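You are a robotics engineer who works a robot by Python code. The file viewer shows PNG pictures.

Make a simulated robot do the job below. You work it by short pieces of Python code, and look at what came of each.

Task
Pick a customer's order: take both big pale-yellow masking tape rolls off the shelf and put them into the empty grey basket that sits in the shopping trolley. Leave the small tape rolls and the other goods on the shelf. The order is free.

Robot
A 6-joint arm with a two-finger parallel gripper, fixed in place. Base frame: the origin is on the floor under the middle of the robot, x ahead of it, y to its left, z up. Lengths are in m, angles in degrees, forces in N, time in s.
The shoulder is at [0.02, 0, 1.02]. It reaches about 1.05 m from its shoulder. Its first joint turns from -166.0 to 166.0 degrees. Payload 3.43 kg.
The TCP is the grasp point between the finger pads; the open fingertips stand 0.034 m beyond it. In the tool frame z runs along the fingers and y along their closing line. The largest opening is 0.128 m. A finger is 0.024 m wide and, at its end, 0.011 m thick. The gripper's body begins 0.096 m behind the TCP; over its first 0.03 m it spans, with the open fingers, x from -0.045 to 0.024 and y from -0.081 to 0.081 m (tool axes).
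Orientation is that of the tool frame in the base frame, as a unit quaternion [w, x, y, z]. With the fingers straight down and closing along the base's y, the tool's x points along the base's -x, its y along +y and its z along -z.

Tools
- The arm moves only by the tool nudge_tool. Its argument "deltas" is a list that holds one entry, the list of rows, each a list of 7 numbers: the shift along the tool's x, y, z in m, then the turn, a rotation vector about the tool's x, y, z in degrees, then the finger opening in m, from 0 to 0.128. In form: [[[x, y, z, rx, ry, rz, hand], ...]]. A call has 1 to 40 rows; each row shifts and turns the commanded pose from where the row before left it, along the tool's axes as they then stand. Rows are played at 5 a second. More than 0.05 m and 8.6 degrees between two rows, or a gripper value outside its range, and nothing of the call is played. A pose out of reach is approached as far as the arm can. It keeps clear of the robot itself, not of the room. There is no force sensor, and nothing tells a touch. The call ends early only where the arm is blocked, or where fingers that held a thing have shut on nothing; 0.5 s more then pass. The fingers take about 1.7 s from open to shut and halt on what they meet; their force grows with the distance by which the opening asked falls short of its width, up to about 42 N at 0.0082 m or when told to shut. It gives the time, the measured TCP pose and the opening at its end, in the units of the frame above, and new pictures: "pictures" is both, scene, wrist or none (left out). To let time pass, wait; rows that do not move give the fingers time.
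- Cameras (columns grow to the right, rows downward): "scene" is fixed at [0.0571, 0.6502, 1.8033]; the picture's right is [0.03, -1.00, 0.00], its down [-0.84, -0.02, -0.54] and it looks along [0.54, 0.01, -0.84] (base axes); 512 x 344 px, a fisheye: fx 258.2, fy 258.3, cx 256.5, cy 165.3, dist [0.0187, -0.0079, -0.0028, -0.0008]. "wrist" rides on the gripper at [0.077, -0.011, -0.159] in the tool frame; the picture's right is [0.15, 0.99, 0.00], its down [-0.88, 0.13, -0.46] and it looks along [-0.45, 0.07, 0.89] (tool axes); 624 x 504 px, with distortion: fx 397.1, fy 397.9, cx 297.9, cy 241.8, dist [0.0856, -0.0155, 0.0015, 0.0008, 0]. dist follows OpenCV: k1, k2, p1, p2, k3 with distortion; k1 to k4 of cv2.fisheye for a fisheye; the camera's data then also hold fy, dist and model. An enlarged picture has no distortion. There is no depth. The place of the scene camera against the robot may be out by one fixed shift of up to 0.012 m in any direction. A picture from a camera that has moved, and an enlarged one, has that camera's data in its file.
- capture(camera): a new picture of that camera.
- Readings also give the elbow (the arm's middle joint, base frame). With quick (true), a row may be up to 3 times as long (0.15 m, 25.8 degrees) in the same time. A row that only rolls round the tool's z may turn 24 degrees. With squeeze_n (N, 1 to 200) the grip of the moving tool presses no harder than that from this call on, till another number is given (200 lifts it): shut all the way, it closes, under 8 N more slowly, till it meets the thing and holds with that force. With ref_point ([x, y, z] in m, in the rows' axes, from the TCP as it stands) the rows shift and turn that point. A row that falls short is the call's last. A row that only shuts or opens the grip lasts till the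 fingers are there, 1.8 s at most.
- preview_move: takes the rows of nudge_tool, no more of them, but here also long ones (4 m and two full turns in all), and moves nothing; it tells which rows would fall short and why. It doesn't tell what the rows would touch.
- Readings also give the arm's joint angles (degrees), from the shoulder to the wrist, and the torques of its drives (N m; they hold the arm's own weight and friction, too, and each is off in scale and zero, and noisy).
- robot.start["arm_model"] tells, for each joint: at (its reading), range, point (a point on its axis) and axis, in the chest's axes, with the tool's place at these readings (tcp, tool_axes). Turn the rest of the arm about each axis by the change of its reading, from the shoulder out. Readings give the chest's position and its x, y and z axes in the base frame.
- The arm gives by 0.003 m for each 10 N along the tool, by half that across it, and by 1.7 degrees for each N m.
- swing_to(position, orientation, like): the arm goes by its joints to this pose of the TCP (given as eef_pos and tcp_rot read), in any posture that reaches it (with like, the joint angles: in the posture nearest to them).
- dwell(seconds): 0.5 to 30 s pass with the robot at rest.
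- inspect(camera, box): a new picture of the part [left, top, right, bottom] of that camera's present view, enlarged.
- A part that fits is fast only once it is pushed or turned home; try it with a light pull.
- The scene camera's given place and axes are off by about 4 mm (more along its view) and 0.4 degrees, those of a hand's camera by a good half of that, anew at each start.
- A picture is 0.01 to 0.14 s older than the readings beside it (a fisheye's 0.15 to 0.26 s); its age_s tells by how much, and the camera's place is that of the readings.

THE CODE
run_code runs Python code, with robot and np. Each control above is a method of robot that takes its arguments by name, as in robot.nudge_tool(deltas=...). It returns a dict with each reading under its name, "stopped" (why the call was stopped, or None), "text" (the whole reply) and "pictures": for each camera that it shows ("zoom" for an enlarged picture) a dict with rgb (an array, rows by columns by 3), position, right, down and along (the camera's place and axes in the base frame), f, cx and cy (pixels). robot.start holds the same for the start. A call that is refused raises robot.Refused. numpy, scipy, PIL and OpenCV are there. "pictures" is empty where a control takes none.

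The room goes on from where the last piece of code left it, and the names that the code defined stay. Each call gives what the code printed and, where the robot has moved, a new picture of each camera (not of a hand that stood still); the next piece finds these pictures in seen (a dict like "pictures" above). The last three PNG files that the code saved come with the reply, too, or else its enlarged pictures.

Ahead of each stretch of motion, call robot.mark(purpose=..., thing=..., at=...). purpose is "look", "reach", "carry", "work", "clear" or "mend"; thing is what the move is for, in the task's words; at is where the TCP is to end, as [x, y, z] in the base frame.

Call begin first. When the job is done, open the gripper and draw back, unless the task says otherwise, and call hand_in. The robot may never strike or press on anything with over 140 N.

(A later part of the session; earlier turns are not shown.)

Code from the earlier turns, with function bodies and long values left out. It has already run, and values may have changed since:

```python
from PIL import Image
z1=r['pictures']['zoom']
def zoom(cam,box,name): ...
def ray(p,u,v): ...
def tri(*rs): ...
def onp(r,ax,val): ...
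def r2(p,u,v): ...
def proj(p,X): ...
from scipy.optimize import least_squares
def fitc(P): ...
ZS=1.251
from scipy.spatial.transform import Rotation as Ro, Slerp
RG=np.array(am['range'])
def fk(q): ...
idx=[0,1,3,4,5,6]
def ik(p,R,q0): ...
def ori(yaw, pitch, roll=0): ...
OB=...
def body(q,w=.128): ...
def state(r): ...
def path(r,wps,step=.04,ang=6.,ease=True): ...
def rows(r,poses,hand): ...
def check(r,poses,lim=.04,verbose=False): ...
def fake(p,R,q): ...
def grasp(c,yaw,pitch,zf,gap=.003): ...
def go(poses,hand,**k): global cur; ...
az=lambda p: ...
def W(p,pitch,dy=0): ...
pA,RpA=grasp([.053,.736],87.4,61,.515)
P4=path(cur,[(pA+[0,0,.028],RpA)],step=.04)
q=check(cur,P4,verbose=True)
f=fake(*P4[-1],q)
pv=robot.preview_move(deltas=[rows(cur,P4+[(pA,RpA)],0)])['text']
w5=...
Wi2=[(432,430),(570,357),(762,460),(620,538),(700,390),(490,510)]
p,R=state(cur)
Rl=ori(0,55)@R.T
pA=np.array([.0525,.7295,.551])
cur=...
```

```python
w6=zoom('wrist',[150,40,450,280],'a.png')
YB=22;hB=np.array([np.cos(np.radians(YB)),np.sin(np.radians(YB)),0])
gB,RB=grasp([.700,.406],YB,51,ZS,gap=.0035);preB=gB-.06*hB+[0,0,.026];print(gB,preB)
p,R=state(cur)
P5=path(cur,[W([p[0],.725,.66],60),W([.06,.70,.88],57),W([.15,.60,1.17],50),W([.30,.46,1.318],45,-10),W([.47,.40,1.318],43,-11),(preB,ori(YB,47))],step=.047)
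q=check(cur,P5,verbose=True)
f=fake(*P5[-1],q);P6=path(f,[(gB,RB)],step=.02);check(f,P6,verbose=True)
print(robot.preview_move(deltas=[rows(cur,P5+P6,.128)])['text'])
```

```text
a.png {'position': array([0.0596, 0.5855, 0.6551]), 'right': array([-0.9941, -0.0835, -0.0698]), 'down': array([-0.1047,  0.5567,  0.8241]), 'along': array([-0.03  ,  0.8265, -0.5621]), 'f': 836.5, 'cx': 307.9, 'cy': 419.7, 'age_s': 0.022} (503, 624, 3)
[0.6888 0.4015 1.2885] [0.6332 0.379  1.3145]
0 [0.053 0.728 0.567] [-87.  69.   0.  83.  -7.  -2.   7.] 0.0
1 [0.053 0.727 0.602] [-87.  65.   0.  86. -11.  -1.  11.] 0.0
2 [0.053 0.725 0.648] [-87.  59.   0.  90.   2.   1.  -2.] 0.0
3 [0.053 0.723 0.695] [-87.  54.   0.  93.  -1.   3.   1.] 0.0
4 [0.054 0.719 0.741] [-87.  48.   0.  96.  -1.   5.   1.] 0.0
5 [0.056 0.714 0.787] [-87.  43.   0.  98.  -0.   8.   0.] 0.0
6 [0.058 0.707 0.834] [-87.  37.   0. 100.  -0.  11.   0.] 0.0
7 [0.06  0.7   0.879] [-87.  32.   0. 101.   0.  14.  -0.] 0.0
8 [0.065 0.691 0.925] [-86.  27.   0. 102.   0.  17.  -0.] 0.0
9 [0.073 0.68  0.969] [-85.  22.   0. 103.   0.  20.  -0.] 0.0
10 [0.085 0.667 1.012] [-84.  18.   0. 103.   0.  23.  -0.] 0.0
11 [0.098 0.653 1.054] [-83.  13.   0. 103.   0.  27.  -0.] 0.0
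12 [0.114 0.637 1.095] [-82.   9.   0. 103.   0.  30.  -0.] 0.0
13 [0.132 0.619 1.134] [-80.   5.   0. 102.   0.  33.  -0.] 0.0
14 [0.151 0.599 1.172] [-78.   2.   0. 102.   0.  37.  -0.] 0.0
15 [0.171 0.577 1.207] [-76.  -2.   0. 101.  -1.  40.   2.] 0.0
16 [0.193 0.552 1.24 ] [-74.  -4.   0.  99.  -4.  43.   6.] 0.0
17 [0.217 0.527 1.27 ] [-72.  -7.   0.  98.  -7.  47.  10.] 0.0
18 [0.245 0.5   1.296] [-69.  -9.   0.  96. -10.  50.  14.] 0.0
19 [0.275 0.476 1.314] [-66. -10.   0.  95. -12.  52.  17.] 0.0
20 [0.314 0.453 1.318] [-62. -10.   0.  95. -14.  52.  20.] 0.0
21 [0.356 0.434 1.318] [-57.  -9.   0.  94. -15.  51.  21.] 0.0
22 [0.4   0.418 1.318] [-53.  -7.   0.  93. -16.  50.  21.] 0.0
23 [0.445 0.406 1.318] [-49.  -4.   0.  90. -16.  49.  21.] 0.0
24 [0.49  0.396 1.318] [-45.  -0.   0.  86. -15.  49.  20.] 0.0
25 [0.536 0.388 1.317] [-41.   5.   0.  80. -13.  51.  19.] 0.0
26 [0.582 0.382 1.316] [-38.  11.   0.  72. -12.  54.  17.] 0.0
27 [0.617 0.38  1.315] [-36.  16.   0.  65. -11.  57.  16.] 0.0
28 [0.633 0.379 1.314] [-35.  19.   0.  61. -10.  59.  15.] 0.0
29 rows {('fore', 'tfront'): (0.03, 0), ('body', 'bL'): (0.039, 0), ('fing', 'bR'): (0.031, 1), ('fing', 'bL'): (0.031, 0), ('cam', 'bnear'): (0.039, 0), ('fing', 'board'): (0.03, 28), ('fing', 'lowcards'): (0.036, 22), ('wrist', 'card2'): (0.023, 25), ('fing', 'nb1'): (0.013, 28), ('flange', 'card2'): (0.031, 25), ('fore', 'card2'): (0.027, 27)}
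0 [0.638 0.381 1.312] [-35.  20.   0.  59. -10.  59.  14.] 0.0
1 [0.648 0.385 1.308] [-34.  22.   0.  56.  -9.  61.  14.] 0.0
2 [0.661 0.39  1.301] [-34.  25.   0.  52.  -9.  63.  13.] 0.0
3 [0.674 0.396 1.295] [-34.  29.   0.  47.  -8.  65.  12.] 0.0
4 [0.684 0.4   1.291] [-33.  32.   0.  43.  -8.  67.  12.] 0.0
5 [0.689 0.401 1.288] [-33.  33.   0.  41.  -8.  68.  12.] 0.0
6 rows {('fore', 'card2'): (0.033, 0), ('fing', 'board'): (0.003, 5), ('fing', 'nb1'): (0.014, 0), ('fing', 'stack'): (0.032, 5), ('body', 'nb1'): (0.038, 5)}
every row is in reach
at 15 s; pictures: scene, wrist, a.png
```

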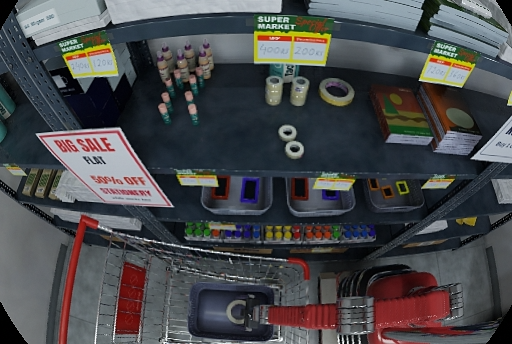

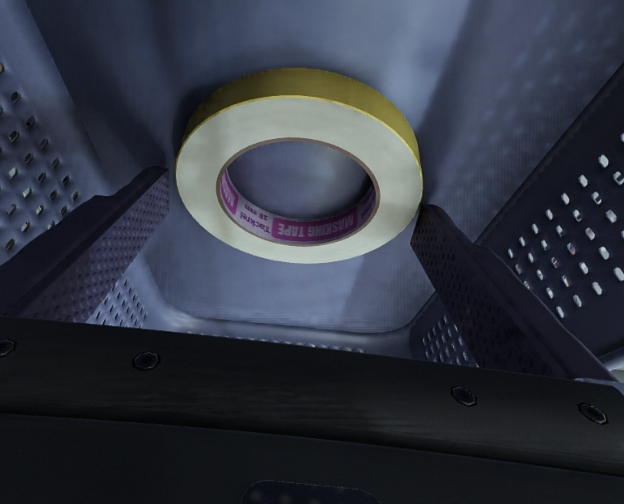

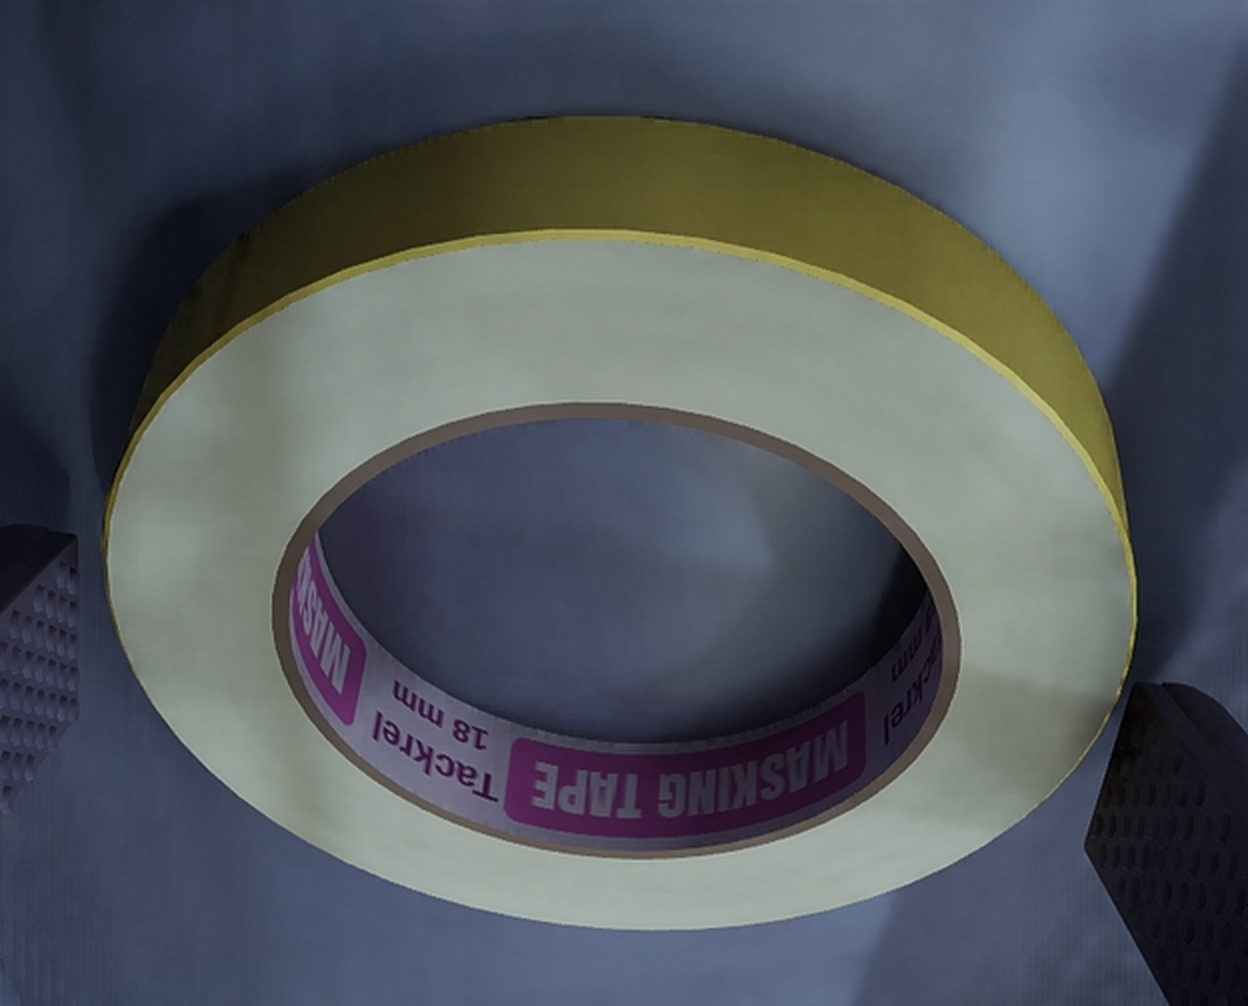

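```python
for zz in(.526,.528,.53):print(zz,fitc([onp(r2(w6,*a),2,zz) for a in[(290,610),(590,418),(943,655),(640,851),(400,463),(820,473)]]))
YB=14;hB=np.array([np.cos(np.radians(YB)),np.sin(np.radians(YB)),0])
gB,RB=grasp([.700,.406],YB,51,ZS,gap=.0035);preB=gB-.055*hB+[0,0,.026];print(gB,preB)
up=W([.055,.72,.75],59)
Pu=path(cur,[up],step=.047);q=check(cur,Pu);f=fake(*Pu[-1],q)
wp=[W([.065,.695,.9],56),W([.15,.60,1.17],50),W([.30,.465,1.316],44,-10),W([.47,.408,1.316],42,-16),(preB,ori(YB,47))]
P5=path(f,wp,step=.047);q=check(f,P5);f=fake(*P5[-1],q);P6=path(f,[(gB,RB)],step=.02);print(check(f,P6))
pv=robot.preview_move(deltas=[rows(cur,Pu+P5+P6,.128)])['text'];print(pv)
if 'every row is in reach' in pv: go(Pu,.128)
```

```text
0.526 (array([0.0559, 0.7392]), np.float64(0.03870287215776853), np.float64(0.00016883043012130405))
0.528 (array([0.056 , 0.7368]), np.float64(0.03810329241869434), np.float64(0.00016621493159113798))
0.53 (array([0.056 , 0.7345]), np.float64(0.03750371267960573), np.float64(0.00016359943306098906))
[0.6883 0.4031 1.2885] [0.6349 0.3898 1.3145]
3 [0.054 0.723 0.67 ] [ -87.   56.    0.   92. -164.   -1.  164.] 0.0014
4 [0.055 0.722 0.708] [ -87.   52.    0.   94. -164.   -3.  164.] 0.0037
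5 [0.055 0.721 0.737] [ -87.   49.    0.   96. -164.   -5.  164.] 0.0056
6 [0.055 0.72  0.75 ] [ -87.   47.    0.   96. -164.   -5.  164.] 0.0066
7 rows {('fore', 'tfront'): (0.029, 0), ('body', 'bR'): (0.04, 0), ('body', 'bL'): (0.037, 0), ('fing', 'bR'): (0.03, 0), ('fing', 'bL'): (0.031, 0), ('cam', 'bnear'): (0.036, 0)}
0 [0.055 0.718 0.766] [ -86.   45.    0.   97. -164.   -6.  163.] 0.0075
1 [0.056 0.713 0.8  ] [ -86.   41.    0.   99. -164.   -7.  163.] 0.0094
2 [0.06  0.706 0.846] [ -86.   36.    0.  101. -164.  -10.  163.] 0.0119
3 [0.064 0.697 0.891] [ -85.   31.    0.  103. -164.  -12.  163.] 0.0146
4 [0.07  0.687 0.936] [ -84.   25.    0.  104. -164.  -15.  163.] 0.0174
5 [0.079 0.675 0.98 ] [ -83.   21.    0.  105. -164.  -18.  163.] 0.0206
6 [0.09  0.662 1.023] [ -81.   16.    0.  105. -164.  -22.  163.] 0.024
7 [0.104 0.647 1.065] [ -79.   12.    0.  105. -164.  -25.  163.] 0.0273
8 [0.119 0.631 1.105] [ -77.    8.    0.  105. -164.  -29.  163.] 0.0303
9 [0.137 0.614 1.144] [ -75.    4.    0.  104. -164.  -32.  163.] 0.0329
10 [0.156 0.593 1.181] [ -72.    0.    0.  103. -164.  -36.  164.] 0.0351
11 [0.177 0.571 1.216] [ -69.   -3.    0.  103. -164.  -38.  164.] 0.0404
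12 [0.2   0.547 1.248] [ -66.   -6.    0.  102. -164.  -41.  166.] 0.0479
13 [0.225 0.521 1.277] [ -62.   -9.    0.  101. -164.  -43.  167.] 0.0561
14 [0.253 0.496 1.3  ] [ -57.  -11.    0.  100. -164.  -45.  169.] 0.064
15 [0.284 0.474 1.314] [ -53.  -12.    0.  100. -164.  -45.  170.] 0.0705
16 [0.32  0.455 1.316] [ -49.  -12.    0.  100. -164.  -44.  171.] 0.0755
17 [0.359 0.439 1.316] [ -44.  -11.    0.  100. -164.  -43.  171.] 0.0813
18 [0.402 0.424 1.316] [ -40.   -9.    0.   99. -164.  -41.  172.] 0.0875
19 [0.447 0.413 1.316] [ -36.   -6.    0.   96. -164.  -40.  172.] 0.0934
20 [0.492 0.404 1.316] [ -33.   -3.    0.   93. -164.  -39.  172.] 0.0979
21 [0.538 0.397 1.316] [ -30.    2.    0.   88. -164.  -40.  172.] 0.1033
22 [0.584 0.392 1.315] [ -28.    7.    0.   81. -164.  -43.  172.] 0.1096
23 [0.619 0.39  1.315] [ -26.   12.    0.   75. -164.  -45.  172.] 0.1147
24 [0.635 0.39  1.314] [ -25.   14.    0.   72. -164.  -46.  172.] 0.117
25 rows {('fing', 'lowcards'): (0.016, 15), ('fing', 'board'): (0.004, 24), ('fing', 'nb1'): (0.0, 20), ('body', 'nb1'): (0.019, 23), ('cam', 'nb1'): (0.013, 23)}
0 [0.641 0.391 1.312] [ -25.   15.    0.   71. -164.  -47.  172.] 0.117
1 [0.653 0.394 1.306] [ -25.   17.    0.   69. -164.  -48.  172.] 0.1169
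2 [0.67  0.399 1.297] [ -25.   20.    0.   65. -164.  -50.  172.] 0.1171
3 [0.682 0.402 1.291] [ -25.   23.    0.   62. -164.  -51.  172.] 0.1174
4 [0.688 0.403 1.288] [ -25.   24.    0.   61. -164.  -52.  172.] 0.1176
5 rows {('body', 'nb1'): (0.0, 3), ('fing', 'board'): (0.0, 1), ('fing', 'nb1'): (0.0, 0), ('cam', 'nb1'): (-0.004, 4), ('flange', 'nb1'): (0.039, 4)}
[ -24.5065   23.8478    0.       60.8656 -164.      -51.5142  172.    ]
every row is in reach
t: 17.0
eef_pos: [0.0538, 0.7218, 0.7504]
tcp_rot: [0.194, -0.665, 0.697, 0.185]
gripper_width: 0.1278
joint angles: [-87.3, 46.9, 0.0, 96.0, 0.2, 6.0, -0.3]
joint torques: [-0.7, -25.75, 0.29, -8.35, -0.01, -0.55, 0.09]
elbow: [0.0359, 0.3198, 1.2653]
joints allow a turn about the tool's z of: [170.0, -180.0]
chest position: [-0.0004, -0.0009, 1.0189]
chest axes: [[1.0, 0.0, -0.0001], [0.0, 1.0, -0.0001], [0.0001, 0.0001, 1.0]] 
stopped None
err [-0.0012  0.0018  0.0004] [ 0.1    -0.0123  0.1249]
at 17 s; pictures: scene, wrist
```

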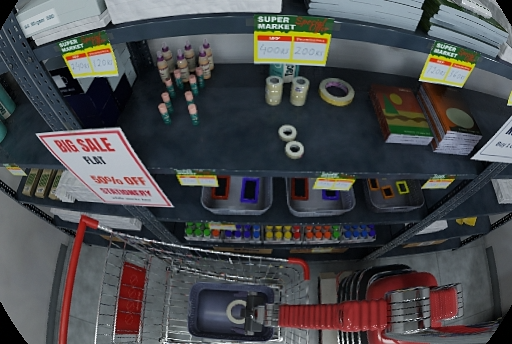

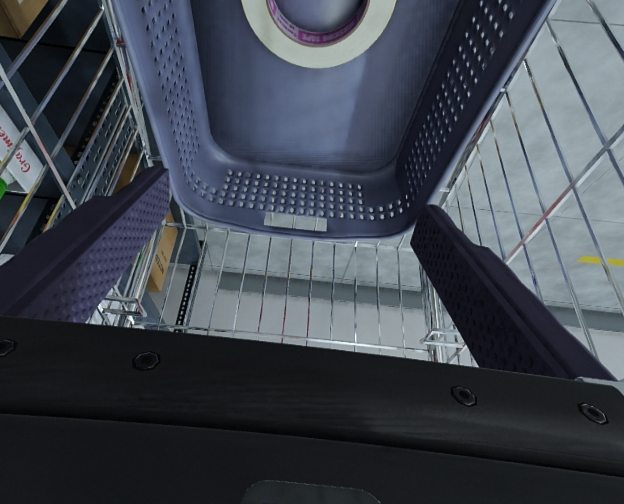

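```python
def ik(p,R,q0):
    x0=np.clip(np.array(q0,float)[idx],RG[idx,0]+.01,RG[idx,1]-.01)
    def f(x):
        q=np.zeros(7);q[idx]=x;a,b,_=fk(q)
        return np.r_[a-p,.3*Ro.from_matrix(b@R.T).as_rotvec(),1e-4*(x-x0)]
    s=least_squares(f,x0,bounds=(RG[idx,0],RG[idx,1]))
    q=np.zeros(7);q[idx]=s.x;return q,np.linalg.norm(s.fun[:6])
def check(r,poses,lim=.04,verbose=False):
    global worst
    q=np.array(r['joint angles']);worst={}
    for i,(p,R) in enumerate(poses):
        q,e=ik(p,R,q)
        if verbose or e>1e-3: print(i,p.round(3),q.round(0),round(e,4))
        for bn,(X,rad) in body(q).items():
            for on,(lo,hi) in OB.items():
                d=np.linalg.norm(np.maximum(np.maximum(lo-X,X-hi),0),axis=1).min()-rad
                if d<lim and d<worst.get((bn,on),(9,))[0]: worst[(bn,on)]=(round(float(d),3),i)
    print(len(poses),'rows',worst);return q
P5=path(cur,wp,step=.047);q=check(cur,P5);m=min(v[0] for v in worst.values())
f=fake(*P5[-1],q);P6=path(f,[(gB,RB)],step=.02);print(check(f,P6))
pv=robot.preview_move(deltas=[rows(cur,P5+P6,.128)])['text'];print(pv,m)
if 'every row is in reach' in pv and m>=.02:
    robot.mark(purpose='reach',thing='rear big masking tape roll',at=gB.tolist())
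    go(P5,.128)
    w7=zoom('wrist',[150,120,450,280],'a.png')
    s7=zoom('scene',[290,40,450,170],'b.png')
```

```text
25 rows {('fing', 'lowcards'): (0.034, 18), ('fing', 'board'): (0.03, 24), ('wrist', 'card2'): (0.02, 21), ('fing', 'nb1'): (0.022, 24), ('flange', 'card2'): (0.033, 22), ('fore', 'card2'): (0.029, 23)}
5 rows {('fore', 'card2'): (0.035, 0), ('fing', 'board'): (0.003, 4), ('fing', 'nb1'): (0.022, 0), ('fing', 'stack'): (0.03, 4)}
[-35.3567  35.0457   0.      37.3301 -14.0165  71.1382  21.5176]
every row is in reach 0.02
t: 22.5
eef_pos: [0.6322, 0.3882, 1.3159]
tcp_rot: [0.364, -0.113, 0.924, 0.044]
gripper_width: 0.1278
joint angles: [-37.9, 21.1, 0.0, 56.8, -18.2, 63.0, 26.5]
joint torques: [-0.82, -21.08, 0.36, -10.99, -0.43, -0.77, 0.03]
elbow: [0.1621, 0.1119, 1.3767]
joints allow a turn about the tool's z of: [140.0, -200.0]
chest position: [-0.0002, -0.001, 1.0189]
chest axes: [[1.0, 0.0, -0.0003], [0.0, 1.0, -0.0001], [0.0003, 0.0001, 1.0]] 
stopped None
err [-0.0027 -0.0016  0.0014] [-0.0538 -0.0095 -0.0768]
a.png {'position': array([0.4762, 0.338 , 1.382 ]), 'right': array([-0.3408,  0.9348, -0.0998]), 'down': array([0.294 , 0.2068, 0.9332]), 'along': array([ 0.893 ,  0.2886, -0.3453]), 'f': 836.1, 'cx': 307.9, 'cy': 338.5, 'age_s': 0.046} (503, 624, 3)
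b.png {'position': array([0.0571, 0.6502, 1.8033]), 'right': array([ 0.0273, -0.9996,  0.    ]), 'down': array([-0.8437, -0.023 , -0.5363]), 'along': array([ 0.5361,  0.0146, -0.844 ]), 'f': 570.9, 'cx': -74.5, 'cy': 439.1, 'age_s': 0.194} (512, 512, 3)
at 23 s; pictures: scene, wrist, a.png, b.png
```

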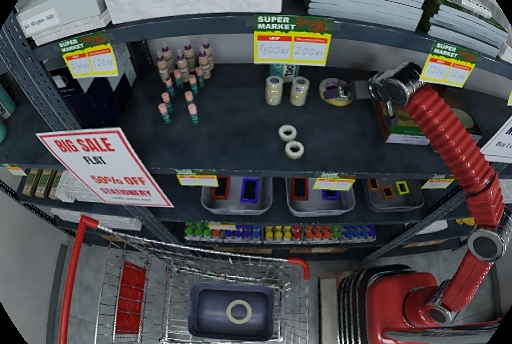

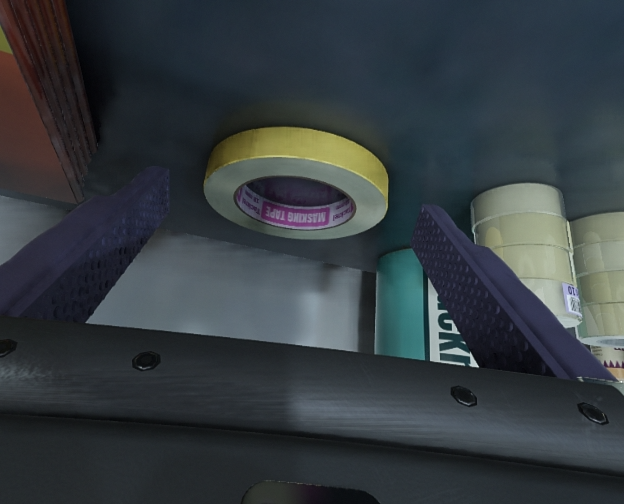

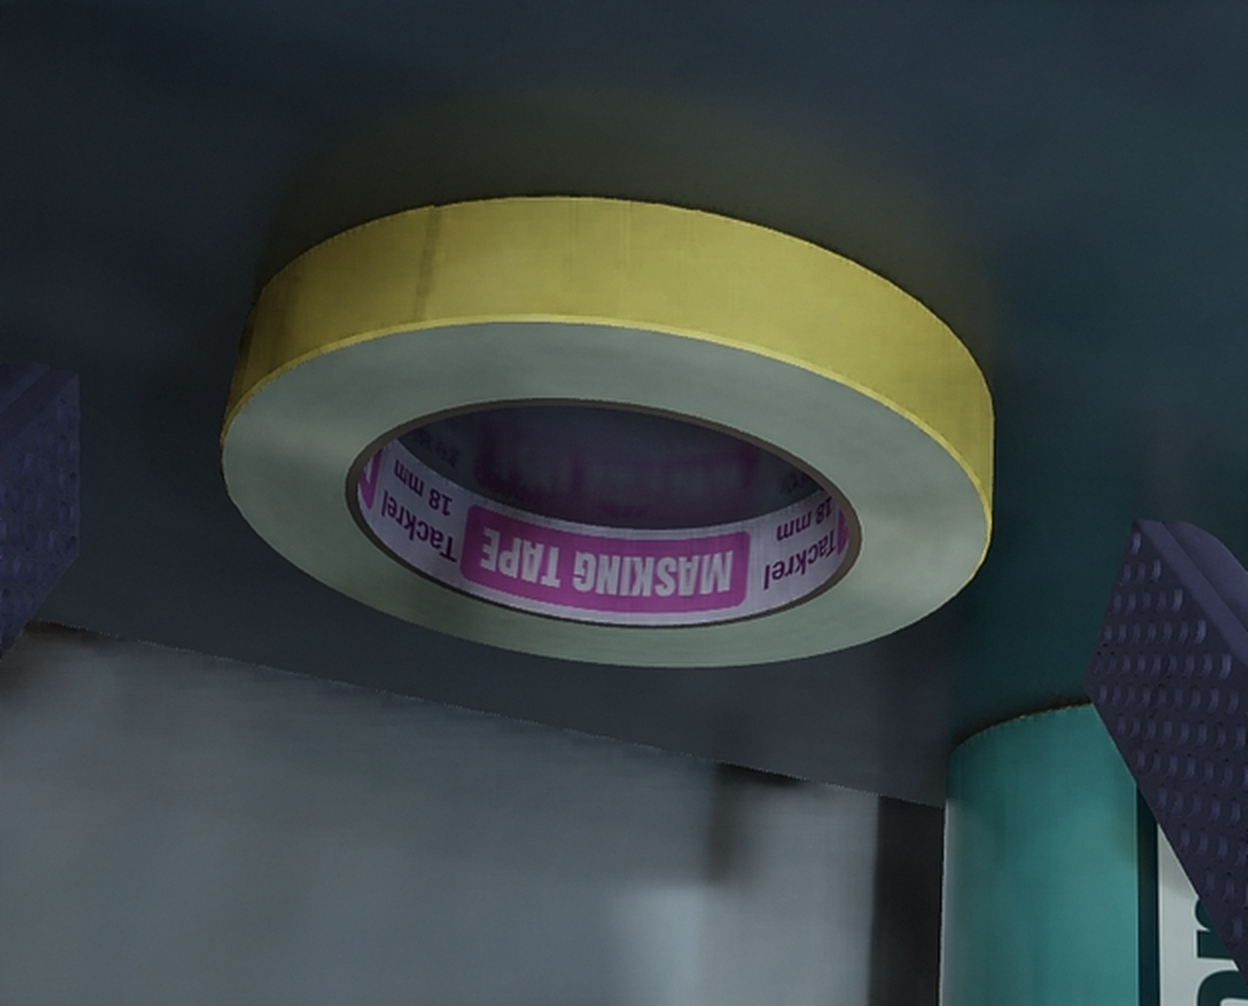

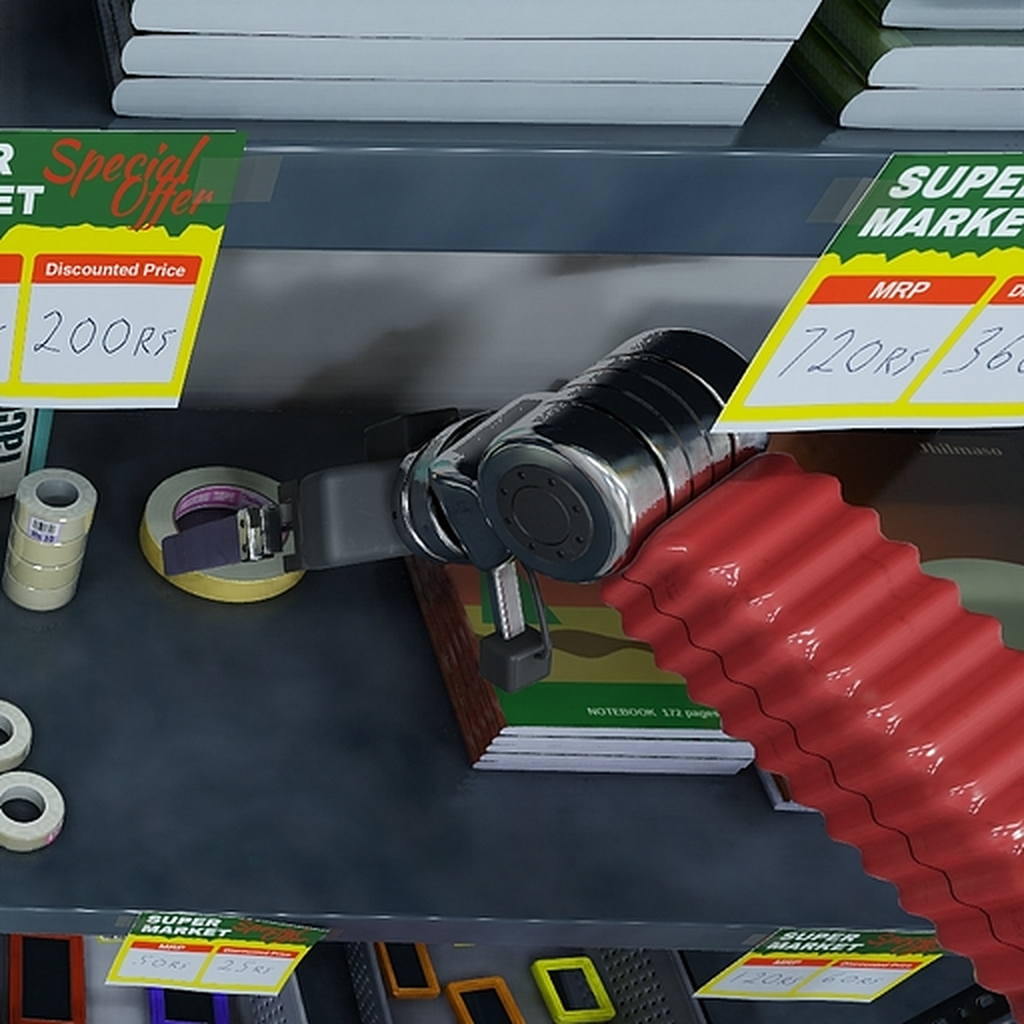

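```python
Bi=[(357,487),(560,405),(848,537),(650,625),(740,441),(450,584)]
Bo=[(221,450),(300,362),(530,317),(750,344),(900,412),(991,535),(900,630),(670,667),(430,628),(280,545)]
for zz in(1.267,1.269,1.271,1.273):print(zz,fitc([onp(r2(w7,*a),2,zz) for a in Bi]),fitc([onp(r2(w7,*a),2,zz) for a in Bo]))
p,R=state(cur);print(p,fk(cur['joint angles'])[0],R.T@(w7['position']-p))
```

```text
1.267 (array([0.7106, 0.4086]), np.float64(0.039378163177011115), np.float64(0.00020596642138291546)) (array([0.7097, 0.409 ]), np.float64(0.06076033896752039), np.float64(0.0005784278952790155))
1.269 (array([0.7065, 0.4074]), np.float64(0.038693325556543694), np.float64(0.00020238439666323132)) (array([0.7056, 0.4077]), np.float64(0.05970363742025472), np.float64(0.0005683682797089376))
1.271 (array([0.7025, 0.4061]), np.float64(0.03800848793607302), np.float64(0.0001988023719435135)) (array([0.7016, 0.4065]), np.float64(0.05864693587299468), np.float64(0.0005583086641388744))
1.273 (array([0.6984, 0.4049]), np.float64(0.03732365031560484), np.float64(0.00019522034722380582)) (array([0.6975, 0.4053]), np.float64(0.057590234325726124), np.float64(0.0005482490485688015))
[0.6322 0.3882 1.3159] [0.6313 0.3868 1.3173] [ 0.0745 -0.0113 -0.1598]
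at 23 s; pictures: none, as the robot has not moved
```

```python
gB,RB=grasp([.6995,.4068],YB,51,ZS,gap=.0028)
P6=path(cur,[(gB-.018*hB+[0,0,.012],ori(YB,50)),(gB,RB)],step=.022);check(cur,P6)
robot.mark(purpose='reach',thing='rear big masking tape roll',at=gB.tolist())
go(P6,.128)
s8=zoom('scene',[290,50,380,140],'a.png')
```

```text
5 rows {('fore', 'card2'): (0.032, 0), ('fing', 'board'): (0.003, 4), ('fing', 'nb1'): (0.022, 0), ('fing', 'stack'): (0.029, 4)}
t: 24.0
eef_pos: [0.6893, 0.4048, 1.286]
tcp_rot: [0.331, -0.116, 0.935, 0.044]
gripper_width: 0.1278
joint angles: [-35.3, 34.9, 0.0, 37.5, -13.7, 70.8, 21.4]
joint torques: [-0.44, -25.69, 0.28, -10.68, -0.36, -0.71, 0.09]
elbow: [0.2338, 0.1483, 1.323]
joints allow a turn about the tool's z of: [150.0, -190.0]
chest position: [-0.0002, -0.0009, 1.0189]
chest axes: [[1.0, 0.0, -0.0004], [0.0, 1.0, -0.0001], [0.0004, 0.0001, 1.0]] 
stopped None
err [ 0.0015  0.0009 -0.0018] [0.3121 0.0493 0.2559]
a.png {'position': array([0.0571, 0.6502, 1.8033]), 'right': array([ 0.0273, -0.9996,  0.    ]), 'down': array([-0.8437, -0.023 , -0.5363]), 'along': array([ 0.5361,  0.0146, -0.844 ]), 'f': 1203.6, 'cx': -157.6, 'cy': 627.6, 'age_s': 0.182} (512, 512, 3)
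at 24 s; pictures: scene, wrist, a.png
```

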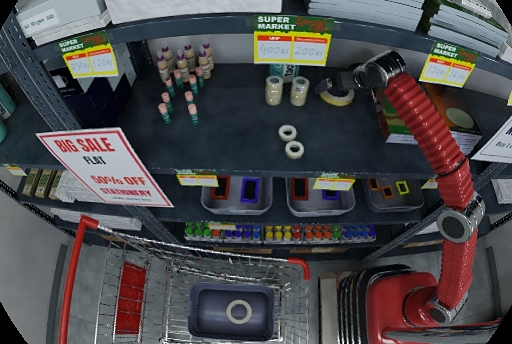

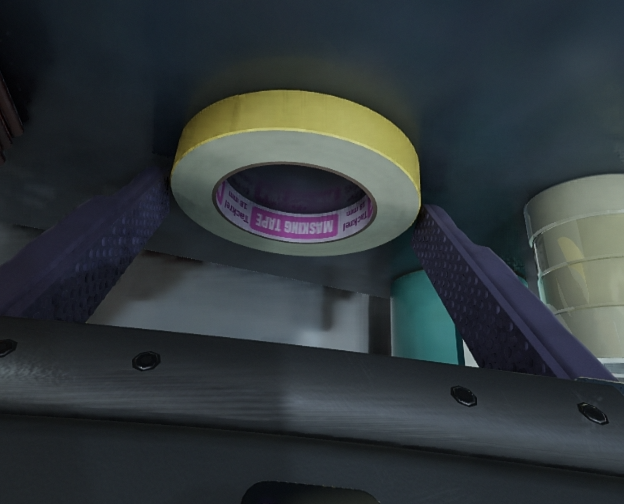

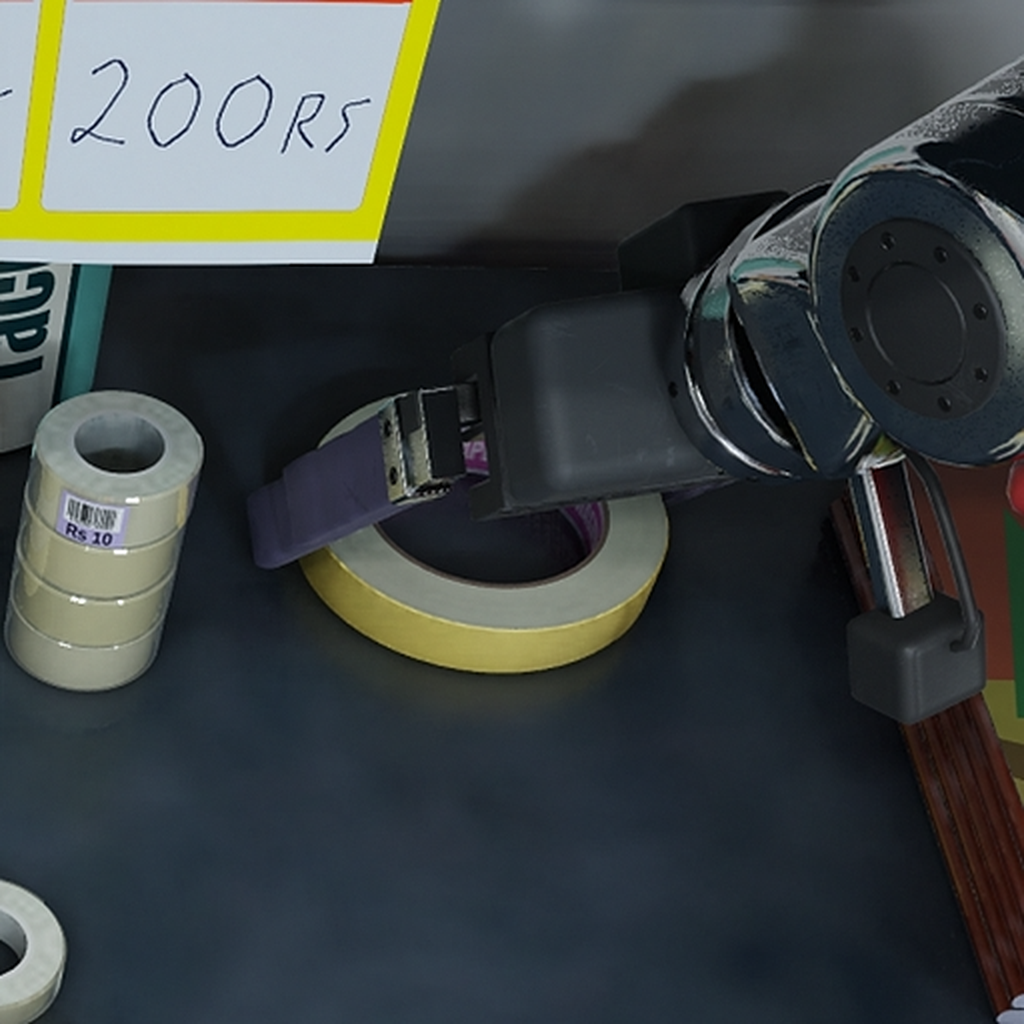

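```python
cur=robot.nudge_tool(deltas=[[[0,0,0,0,0,0,0.0]]]);print(cur['text'])
pB,RpB=grasp([.054,.861],87.7,52,.509,gap=.003);print(pB)
p,R=state(cur)
P7=path(cur,[(p+[-.02,-.002,.02],ori(YB,49)),([.54,.402,1.312],ori(23,43)),W([.31,.455,1.312],46,-8),W([.15,.62,1.15],54),W([.062,.80,.83],57),(pB+[0,-.003,.12],ori(87.7,53)),(pB+[0,0,.035],RpB)],step=.045)
q=check(cur,P7,verbose=True);f=fake(*P7[-1],q);P8=path(f,[(pB,RpB)]);check(f,P8,verbose=True)
print(robot.preview_move(deltas=[rows(cur,P7+P8,0)])['text'])
```

```text
t: 25.2
eef_pos: [0.6897, 0.4047, 1.2864]
tcp_rot: [0.331, -0.116, 0.935, 0.043]
gripper_width: 0.1167
joint angles: [-35.3, 35.0, 0.0, 37.3, -13.8, 71.0, 21.3]
joint torques: [-0.42, -24.22, 0.12, -10.18, -0.15, -0.68, 0.03]
elbow: [0.2335, 0.1496, 1.3224]
joints allow a turn about the tool's z of: [150.0, -190.0]
chest position: [-0.0001, -0.001, 1.0189]
chest axes: [[1.0, 0.0, -0.0004], [0.0, 1.0, -0.0001], [0.0004, 0.0001, 1.0]]
[0.0535 0.8495 0.5462]
0 [0.68  0.403 1.299] [-36.  33.   0.  39. -15.  70.  22.] 0.0
1 [0.651 0.402 1.308] [-38.  26.   0.  51. -17.  64.  25.] 0.0001
2 [0.607 0.402 1.311] [-40.  17.   0.  65. -18.  57.  26.] 0.0001
3 [0.563 0.402 1.312] [-42.  10.   0.  75. -19.  52.  27.] 0.0001
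4 [0.519 0.403 1.312] [-45.   4.   0.  82. -19.  50.  26.] 0.0
5 [0.476 0.407 1.312] [-47.  -0.   0.  87. -18.  50.  24.] 0.0
6 [0.433 0.415 1.312] [-51.  -4.   0.  90. -17.  50.  22.] 0.0
7 [0.39  0.426 1.312] [-54.  -7.   0.  93. -15.  50.  20.] 0.0
8 [0.348 0.44  1.312] [-58.  -9.   0.  94. -12.  51.  17.] 0.0
9 [0.308 0.456 1.312] [-61. -10.   0.  95. -10.  52.  15.] 0.0
10 [0.273 0.477 1.302] [-65.  -9.   0.  96.  -8.  52.  12.] 0.0
11 [0.243 0.502 1.282] [-68.  -8.   0.  96.  -6.  50.  10.] 0.0
12 [0.218 0.528 1.257] [-71.  -5.   0.  97.  -5.  49.   7.] 0.0
13 [0.197 0.554 1.229] [-73.  -3.   0.  98.  -3.  46.   4.] 0.0
14 [0.177 0.58  1.2  ] [-75.   1.   0.  98.  -1.  44.   2.] 0.0
15 [0.16  0.605 1.169] [-77.   5.   0.  97.  -0.  42.   0.] 0.0
16 [0.143 0.63  1.136] [-79.   9.   0.  97.  -0.  39.   0.] 0.0
17 [0.129 0.655 1.103] [-81.  13.   0.  96.  -0.  36.   0.] 0.0
18 [0.115 0.678 1.068] [-82.  17.   0.  95.  -0.  33.   0.] 0.0
19 [0.103 0.7   1.033] [-83.  22.   0.  94.  -0.  30.   0.] 0.0
20 [0.092 0.722 0.996] [-84.  27.   0.  92.  -0.  28.   0.] 0.0
21 [0.083 0.742 0.958] [-85.  31.   0.  89.  -0.  26.   0.] 0.0
22 [0.075 0.762 0.92 ] [-86.  37.   0.  87.  -0.  23.   0.] 0.0
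23 [0.068 0.78  0.881] [-86.  42.   0.  84.  -0.  21.   0.] 0.0
24 [0.063 0.796 0.84 ] [-87.  47.   0.  81.  -0.  20.   0.] 0.0
25 [0.06  0.811 0.799] [-87.  52.   0.  77.   0.  17.  -0.] 0.0
26 [0.057 0.826 0.758] [-87.  58.   0.  74.   0.  14.  -0.] 0.0
27 [0.055 0.839 0.716] [-88.  63.   0.  70.   0.  11.  -0.] 0.0
28 [0.054 0.846 0.673] [-88.  68.   0.  67.   0.   8.  -0.] 0.0
29 [0.054 0.848 0.629] [-88.  74.   0.  63.   0.   6.  -0.] 0.0
30 [0.054 0.849 0.597] [-88.  78.   0.  60.   0.   4.  -0.] 0.0
31 [0.054 0.85  0.581] [-88.  80.   0.  58.   0.   4.  -0.] 0.0
32 rows {('fing', 'board'): (0.014, 0), ('fing', 'nb1'): (0.032, 3), ('fing', 'stack'): (0.029, 0), ('fore', 'card2'): (0.033, 2), ('wrist', 'card2'): (0.026, 4), ('flange', 'card2'): (0.038, 3), ('fing', 'lowcards'): (0.029, 6), ('fing', 'bR'): (0.03, 30), ('fing', 'bL'): (0.031, 31)}
0 [0.054 0.85  0.57 ] [-88.  81.   0.  57.   0.   4.  -0.] 0.0
1 [0.054 0.85  0.558] [-88.  83.   0.  56.   0.   4.  -0.] 0.0
2 [0.054 0.85  0.546] [-88.  85.   0.  54.   0.   4.  -0.] 0.0
3 rows {('body', 'bR'): (0.03, 2), ('body', 'bL'): (0.025, 2), ('fing', 'bR'): (0.03, 0), ('fing', 'bL'): (0.03, 1), ('fore', 'tfront'): (0.035, 2)}
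every row is in reach
at 25 s; pictures: scene, wrist
```

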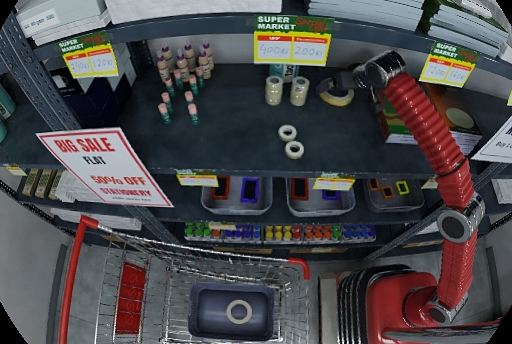

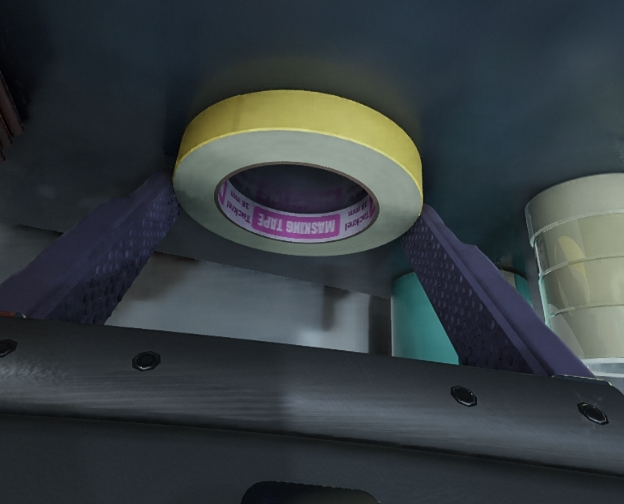

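```python
robot.mark(purpose='carry',thing='rear big masking tape roll',at=pB.tolist())
go(P7,0.)
s9=zoom('scene',[175,265,325,344],'a.png')
print(fk(cur['joint angles'])[0])
```

```text
t: 32.1
eef_pos: [0.0563, 0.8492, 0.5807]
tcp_rot: [0.234, -0.653, 0.685, 0.223]
gripper_width: 0.1167
joint angles: [-87.6, 79.5, 0.0, 58.9, -1.9, 3.9, 2.0]
joint torques: [-0.39, -32.95, 0.33, -9.32, 0.04, -0.77, -0.04]
elbow: [0.0371, 0.4013, 1.0555]
joints allow a turn about the tool's z of: [180.0, -180.0]
chest position: [-0.0004, -0.0009, 1.0189]
chest axes: [[1.0, 0.0, -0.0001], [0.0, 1.0, -0.0001], [0.0001, 0.0001, 1.0]] 
stopped None
err [ 0.0028 -0.0003 -0.0005] [-0.2842  0.0071 -0.4419]
a.png {'position': array([0.0571, 0.6502, 1.8033]), 'right': array([ 0.0273, -0.9996,  0.    ]), 'down': array([-0.8437, -0.023 , -0.5363]), 'along': array([ 0.5361,  0.0146, -0.844 ]), 'f': 716.6, 'cx': 279.5, 'cy': -196.1, 'age_s': 0.196} (512, 512, 3)
[0.0556 0.8474 0.5815]
at 32 s; pictures: scene, wrist, a.png
```

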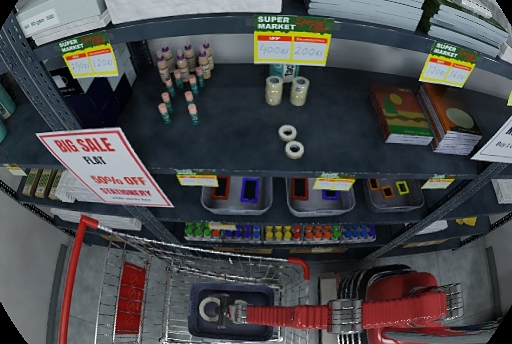

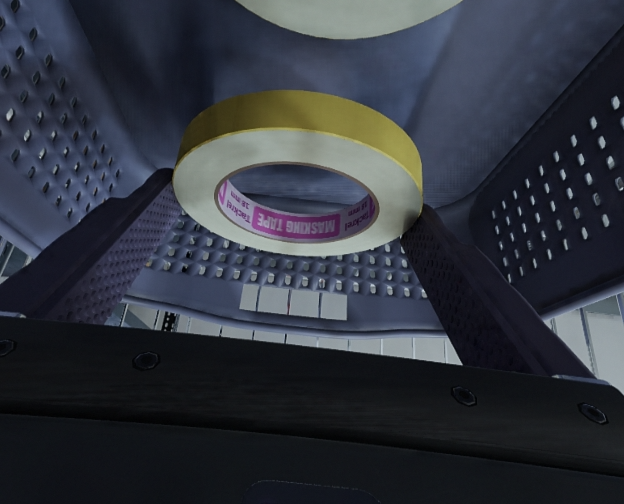

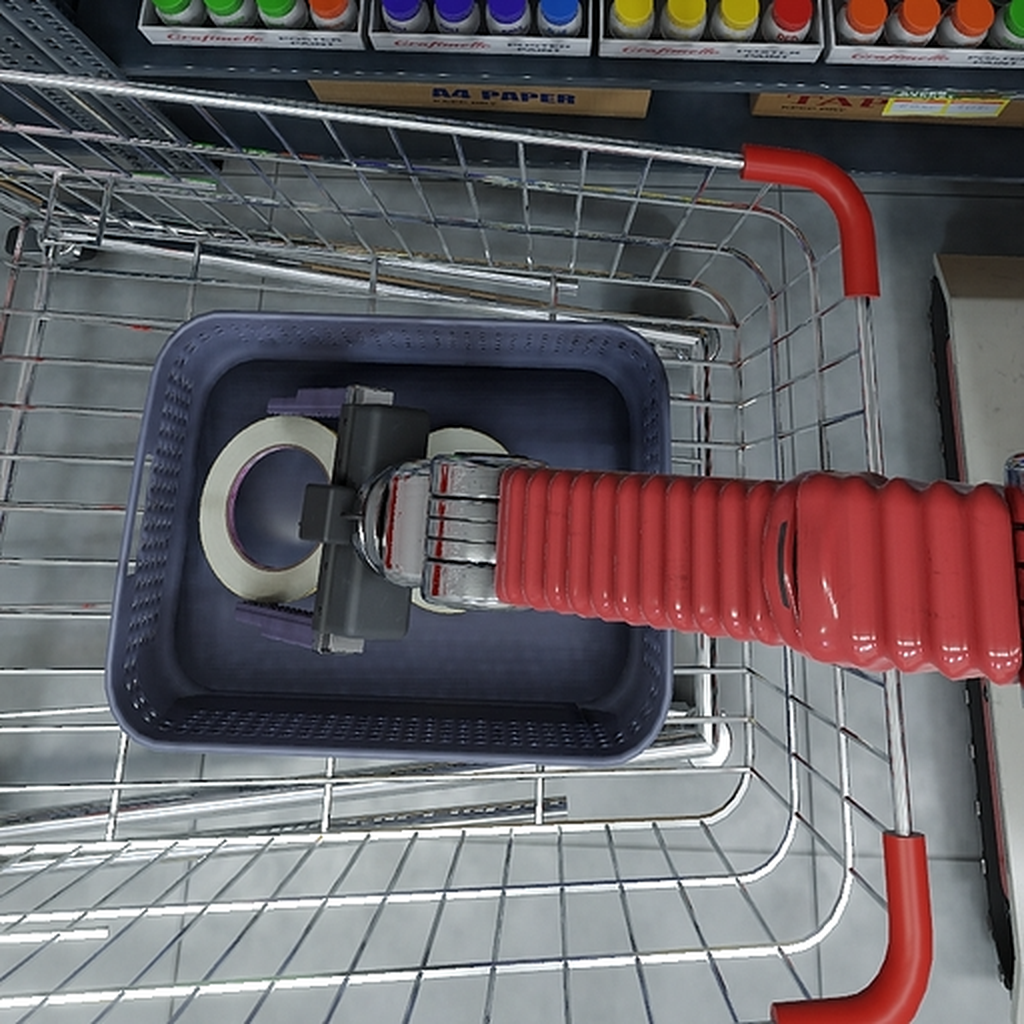

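```python
w=seen['wrist']
print('A far edge',onp(ray(w,340,39),2,.528))
for zz in(.562,.564,.566):print(zz,fitc([onp(ray(w,*a),2,zz) for a in[(173,182),(290,129),(423,205),(310,256),(380,152),(215,138)]]))
print('floor edge',onp(ray(w,295,201),2,.51))
```

```text
A far edge [0.0492 0.7953 0.528 ]
0.562 (array([0.0577, 0.864 ]), np.float64(0.05835849316078076), np.float64(0.0008097508478933967))
0.564 (array([0.0578, 0.8605]), np.float64(0.05717234492580106), np.float64(0.0007932924973264919))
0.566 (array([0.0578, 0.857 ]), np.float64(0.05598619669082722), np.float64(0.0007768341467595494))
floor edge [0.0581 0.943  0.51  ]
at 32 s; pictures: none, as the robot has not moved
```

```python
p,R=state(cur);pB=p+[0,0,-.0345]
robot.mark(purpose='carry',thing='rear big masking tape roll',at=pB.tolist())
go(path(cur,[(pB,R)],step=.016),0.)
if cur['stopped'] is None:
    robot.mark(purpose='clear',thing='rear big masking tape roll',at=[.053,.70,.95])
    cur=robot.nudge_tool(deltas=[[[0,0,0,0,0,0,.128]]]);print(cur['text'])
P9=path(cur,[W([.056,.84,.63],53),W([.053,.70,.95],60)],step=.047);check(cur,P9,verbose=True)
```

```text
t: 33.2
eef_pos: [0.0572, 0.8495, 0.5457]
tcp_rot: [0.238, -0.652, 0.684, 0.226]
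gripper_width: 0.1167
joint angles: [-87.6, 84.2, 0.0, 54.5, -2.1, 3.2, 2.2]
joint torques: [-0.67, -31.58, 0.49, -8.35, -0.02, -0.28, -0.02]
elbow: [0.0362, 0.4035, 1.0206]
joints allow a turn about the tool's z of: [180.0, -190.0]
chest position: [-0.0004, -0.0009, 1.0189]
chest axes: [[1.0, 0.0, -0.0001], [0.0, 1.0, -0.0001], [0.0001, 0.0001, 1.0]] 
stopped None
err [ 0.0009  0.0003 -0.0005] [ 0.5869 -0.0907 -0.0254]
t: 33.9
eef_pos: [0.0564, 0.849, 0.5448]
tcp_rot: [0.233, -0.654, 0.684, 0.223]
gripper_width: 0.128
joint angles: [-87.6, 84.3, 0.0, 54.3, -2.1, 3.8, 2.2]
joint torques: [-0.61, -31.79, 0.39, -9.31, -0.09, -0.64, -0.01]
elbow: [0.0374, 0.4008, 1.0186]
joints allow a turn about the tool's z of: [180.0, -190.0]
chest position: [-0.0004, -0.0009, 1.0189]
chest axes: [[1.0, 0.0, -0.0001], [0.0, 1.0, -0.0001], [0.0001, 0.0001, 1.0]]
0 [0.056 0.848 0.56 ] [-88.  83.   0.  56.  -1.   4.   1.] 0.0001
1 [0.056 0.845 0.592] [-88.  78.   0.  60.  -0.   4.   0.] 0.0
2 [0.056 0.839 0.635] [-88.  72.   0.  66.   0.   5.  -0.] 0.0
3 [0.056 0.831 0.677] [-88.  66.   0.  71.   0.   7.  -0.] 0.0
4 [0.055 0.82  0.718] [-87.  60.   0.  75.   0.   8.  -0.] 0.0
5 [0.055 0.806 0.759] [-87.  55.   0.  80.   0.  10.  -0.] 0.0
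6 [0.055 0.79  0.799] [-87.  49.   0.  84.   0.  13.  -0.] 0.0
7 [0.054 0.771 0.837] [-87.  44.   0.  87.   0.  16.  -0.] 0.0
8 [0.054 0.75  0.875] [-87.  39.   0.  90.   0.  19.  -0.] 0.0
9 [0.054 0.727 0.911] [-87.  33.   0.  93.   0.  22.  -0.] 0.0
10 [0.053 0.709 0.938] [-87.  29.   0.  95.   0.  25.  -0.] 0.0
11 [0.053 0.7   0.95 ] [-87.  27.   0.  96.   0.  27.  -0.] 0.0
12 rows {('body', 'bR'): (0.029, 0), ('body', 'bL'): (0.03, 0), ('fing', 'bR'): (0.027, 0), ('fing', 'bL'): (0.033, 0)}
at 34 s; pictures: scene, wrist
```

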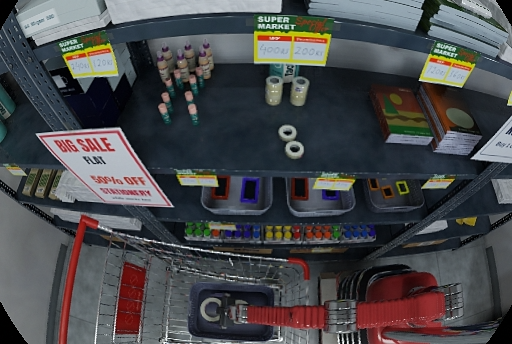

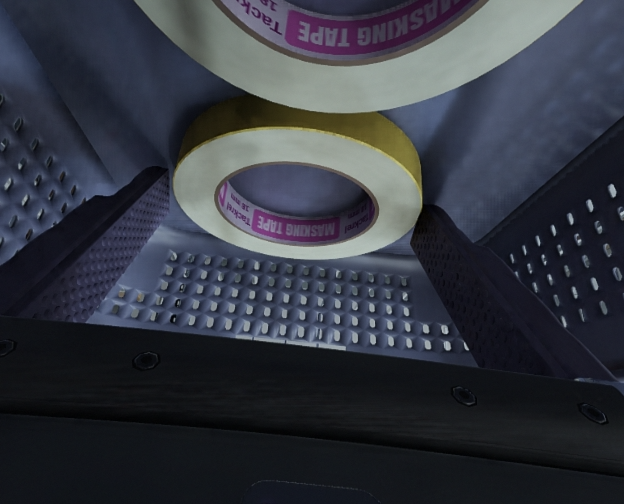

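```python
P9=path(cur,[W([.056,.84,.63],53),W([.05,.64,.95],63)],step=.047);check(cur,P9)
robot.mark(purpose='clear',thing='rear big masking tape roll',at=[.05,.64,.95])
go(P9,.128)
zoom('scene',[175,265,325,344],'a.png')
ze=robot.inspect(camera='scene',box=[250,40,420,200])['pictures']['zoom']
Image.fromarray(np.hstack([z1['rgb'],ze['rgb']])).save('b.png')
```

```text
12 rows {('body', 'bR'): (0.03, 0), ('body', 'bL'): (0.031, 0), ('fing', 'bR'): (0.027, 0), ('fing', 'bL'): (0.033, 0)}
t: 36.8
eef_pos: [0.0464, 0.6382, 0.951]
tcp_rot: [0.173, -0.673, 0.701, 0.16]
gripper_width: 0.128
joint angles: [-87.6, 20.3, 0.0, 105.9, -0.9, 26.5, 0.7]
joint torques: [-0.28, -19.41, 0.08, -10.41, 0.04, -0.45, -0.09]
elbow: [0.0282, 0.1746, 1.3841]
joints allow a turn about the tool's z of: [170.0, -170.0]
chest position: [-0.0004, -0.0009, 1.0189]
chest axes: [[1.0, 0.0, 0.0], [0.0, 1.0, -0.0001], [0.0, 0.0001, 1.0]] 
stopped None
err [-0.0036 -0.0018  0.001 ] [ 0.2349 -0.5004  0.2718]
a.png {'position': array([0.0571, 0.6502, 1.8033]), 'right': array([ 0.0273, -0.9996,  0.    ]), 'down': array([-0.8437, -0.023 , -0.5363]), 'along': array([ 0.5361,  0.0146, -0.844 ]), 'f': 716.6, 'cx': 279.5, 'cy': -196.1, 'age_s': 0.192} (512, 512, 3)
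at 37 s; pictures: scene, wrist, a.png, b.png
```

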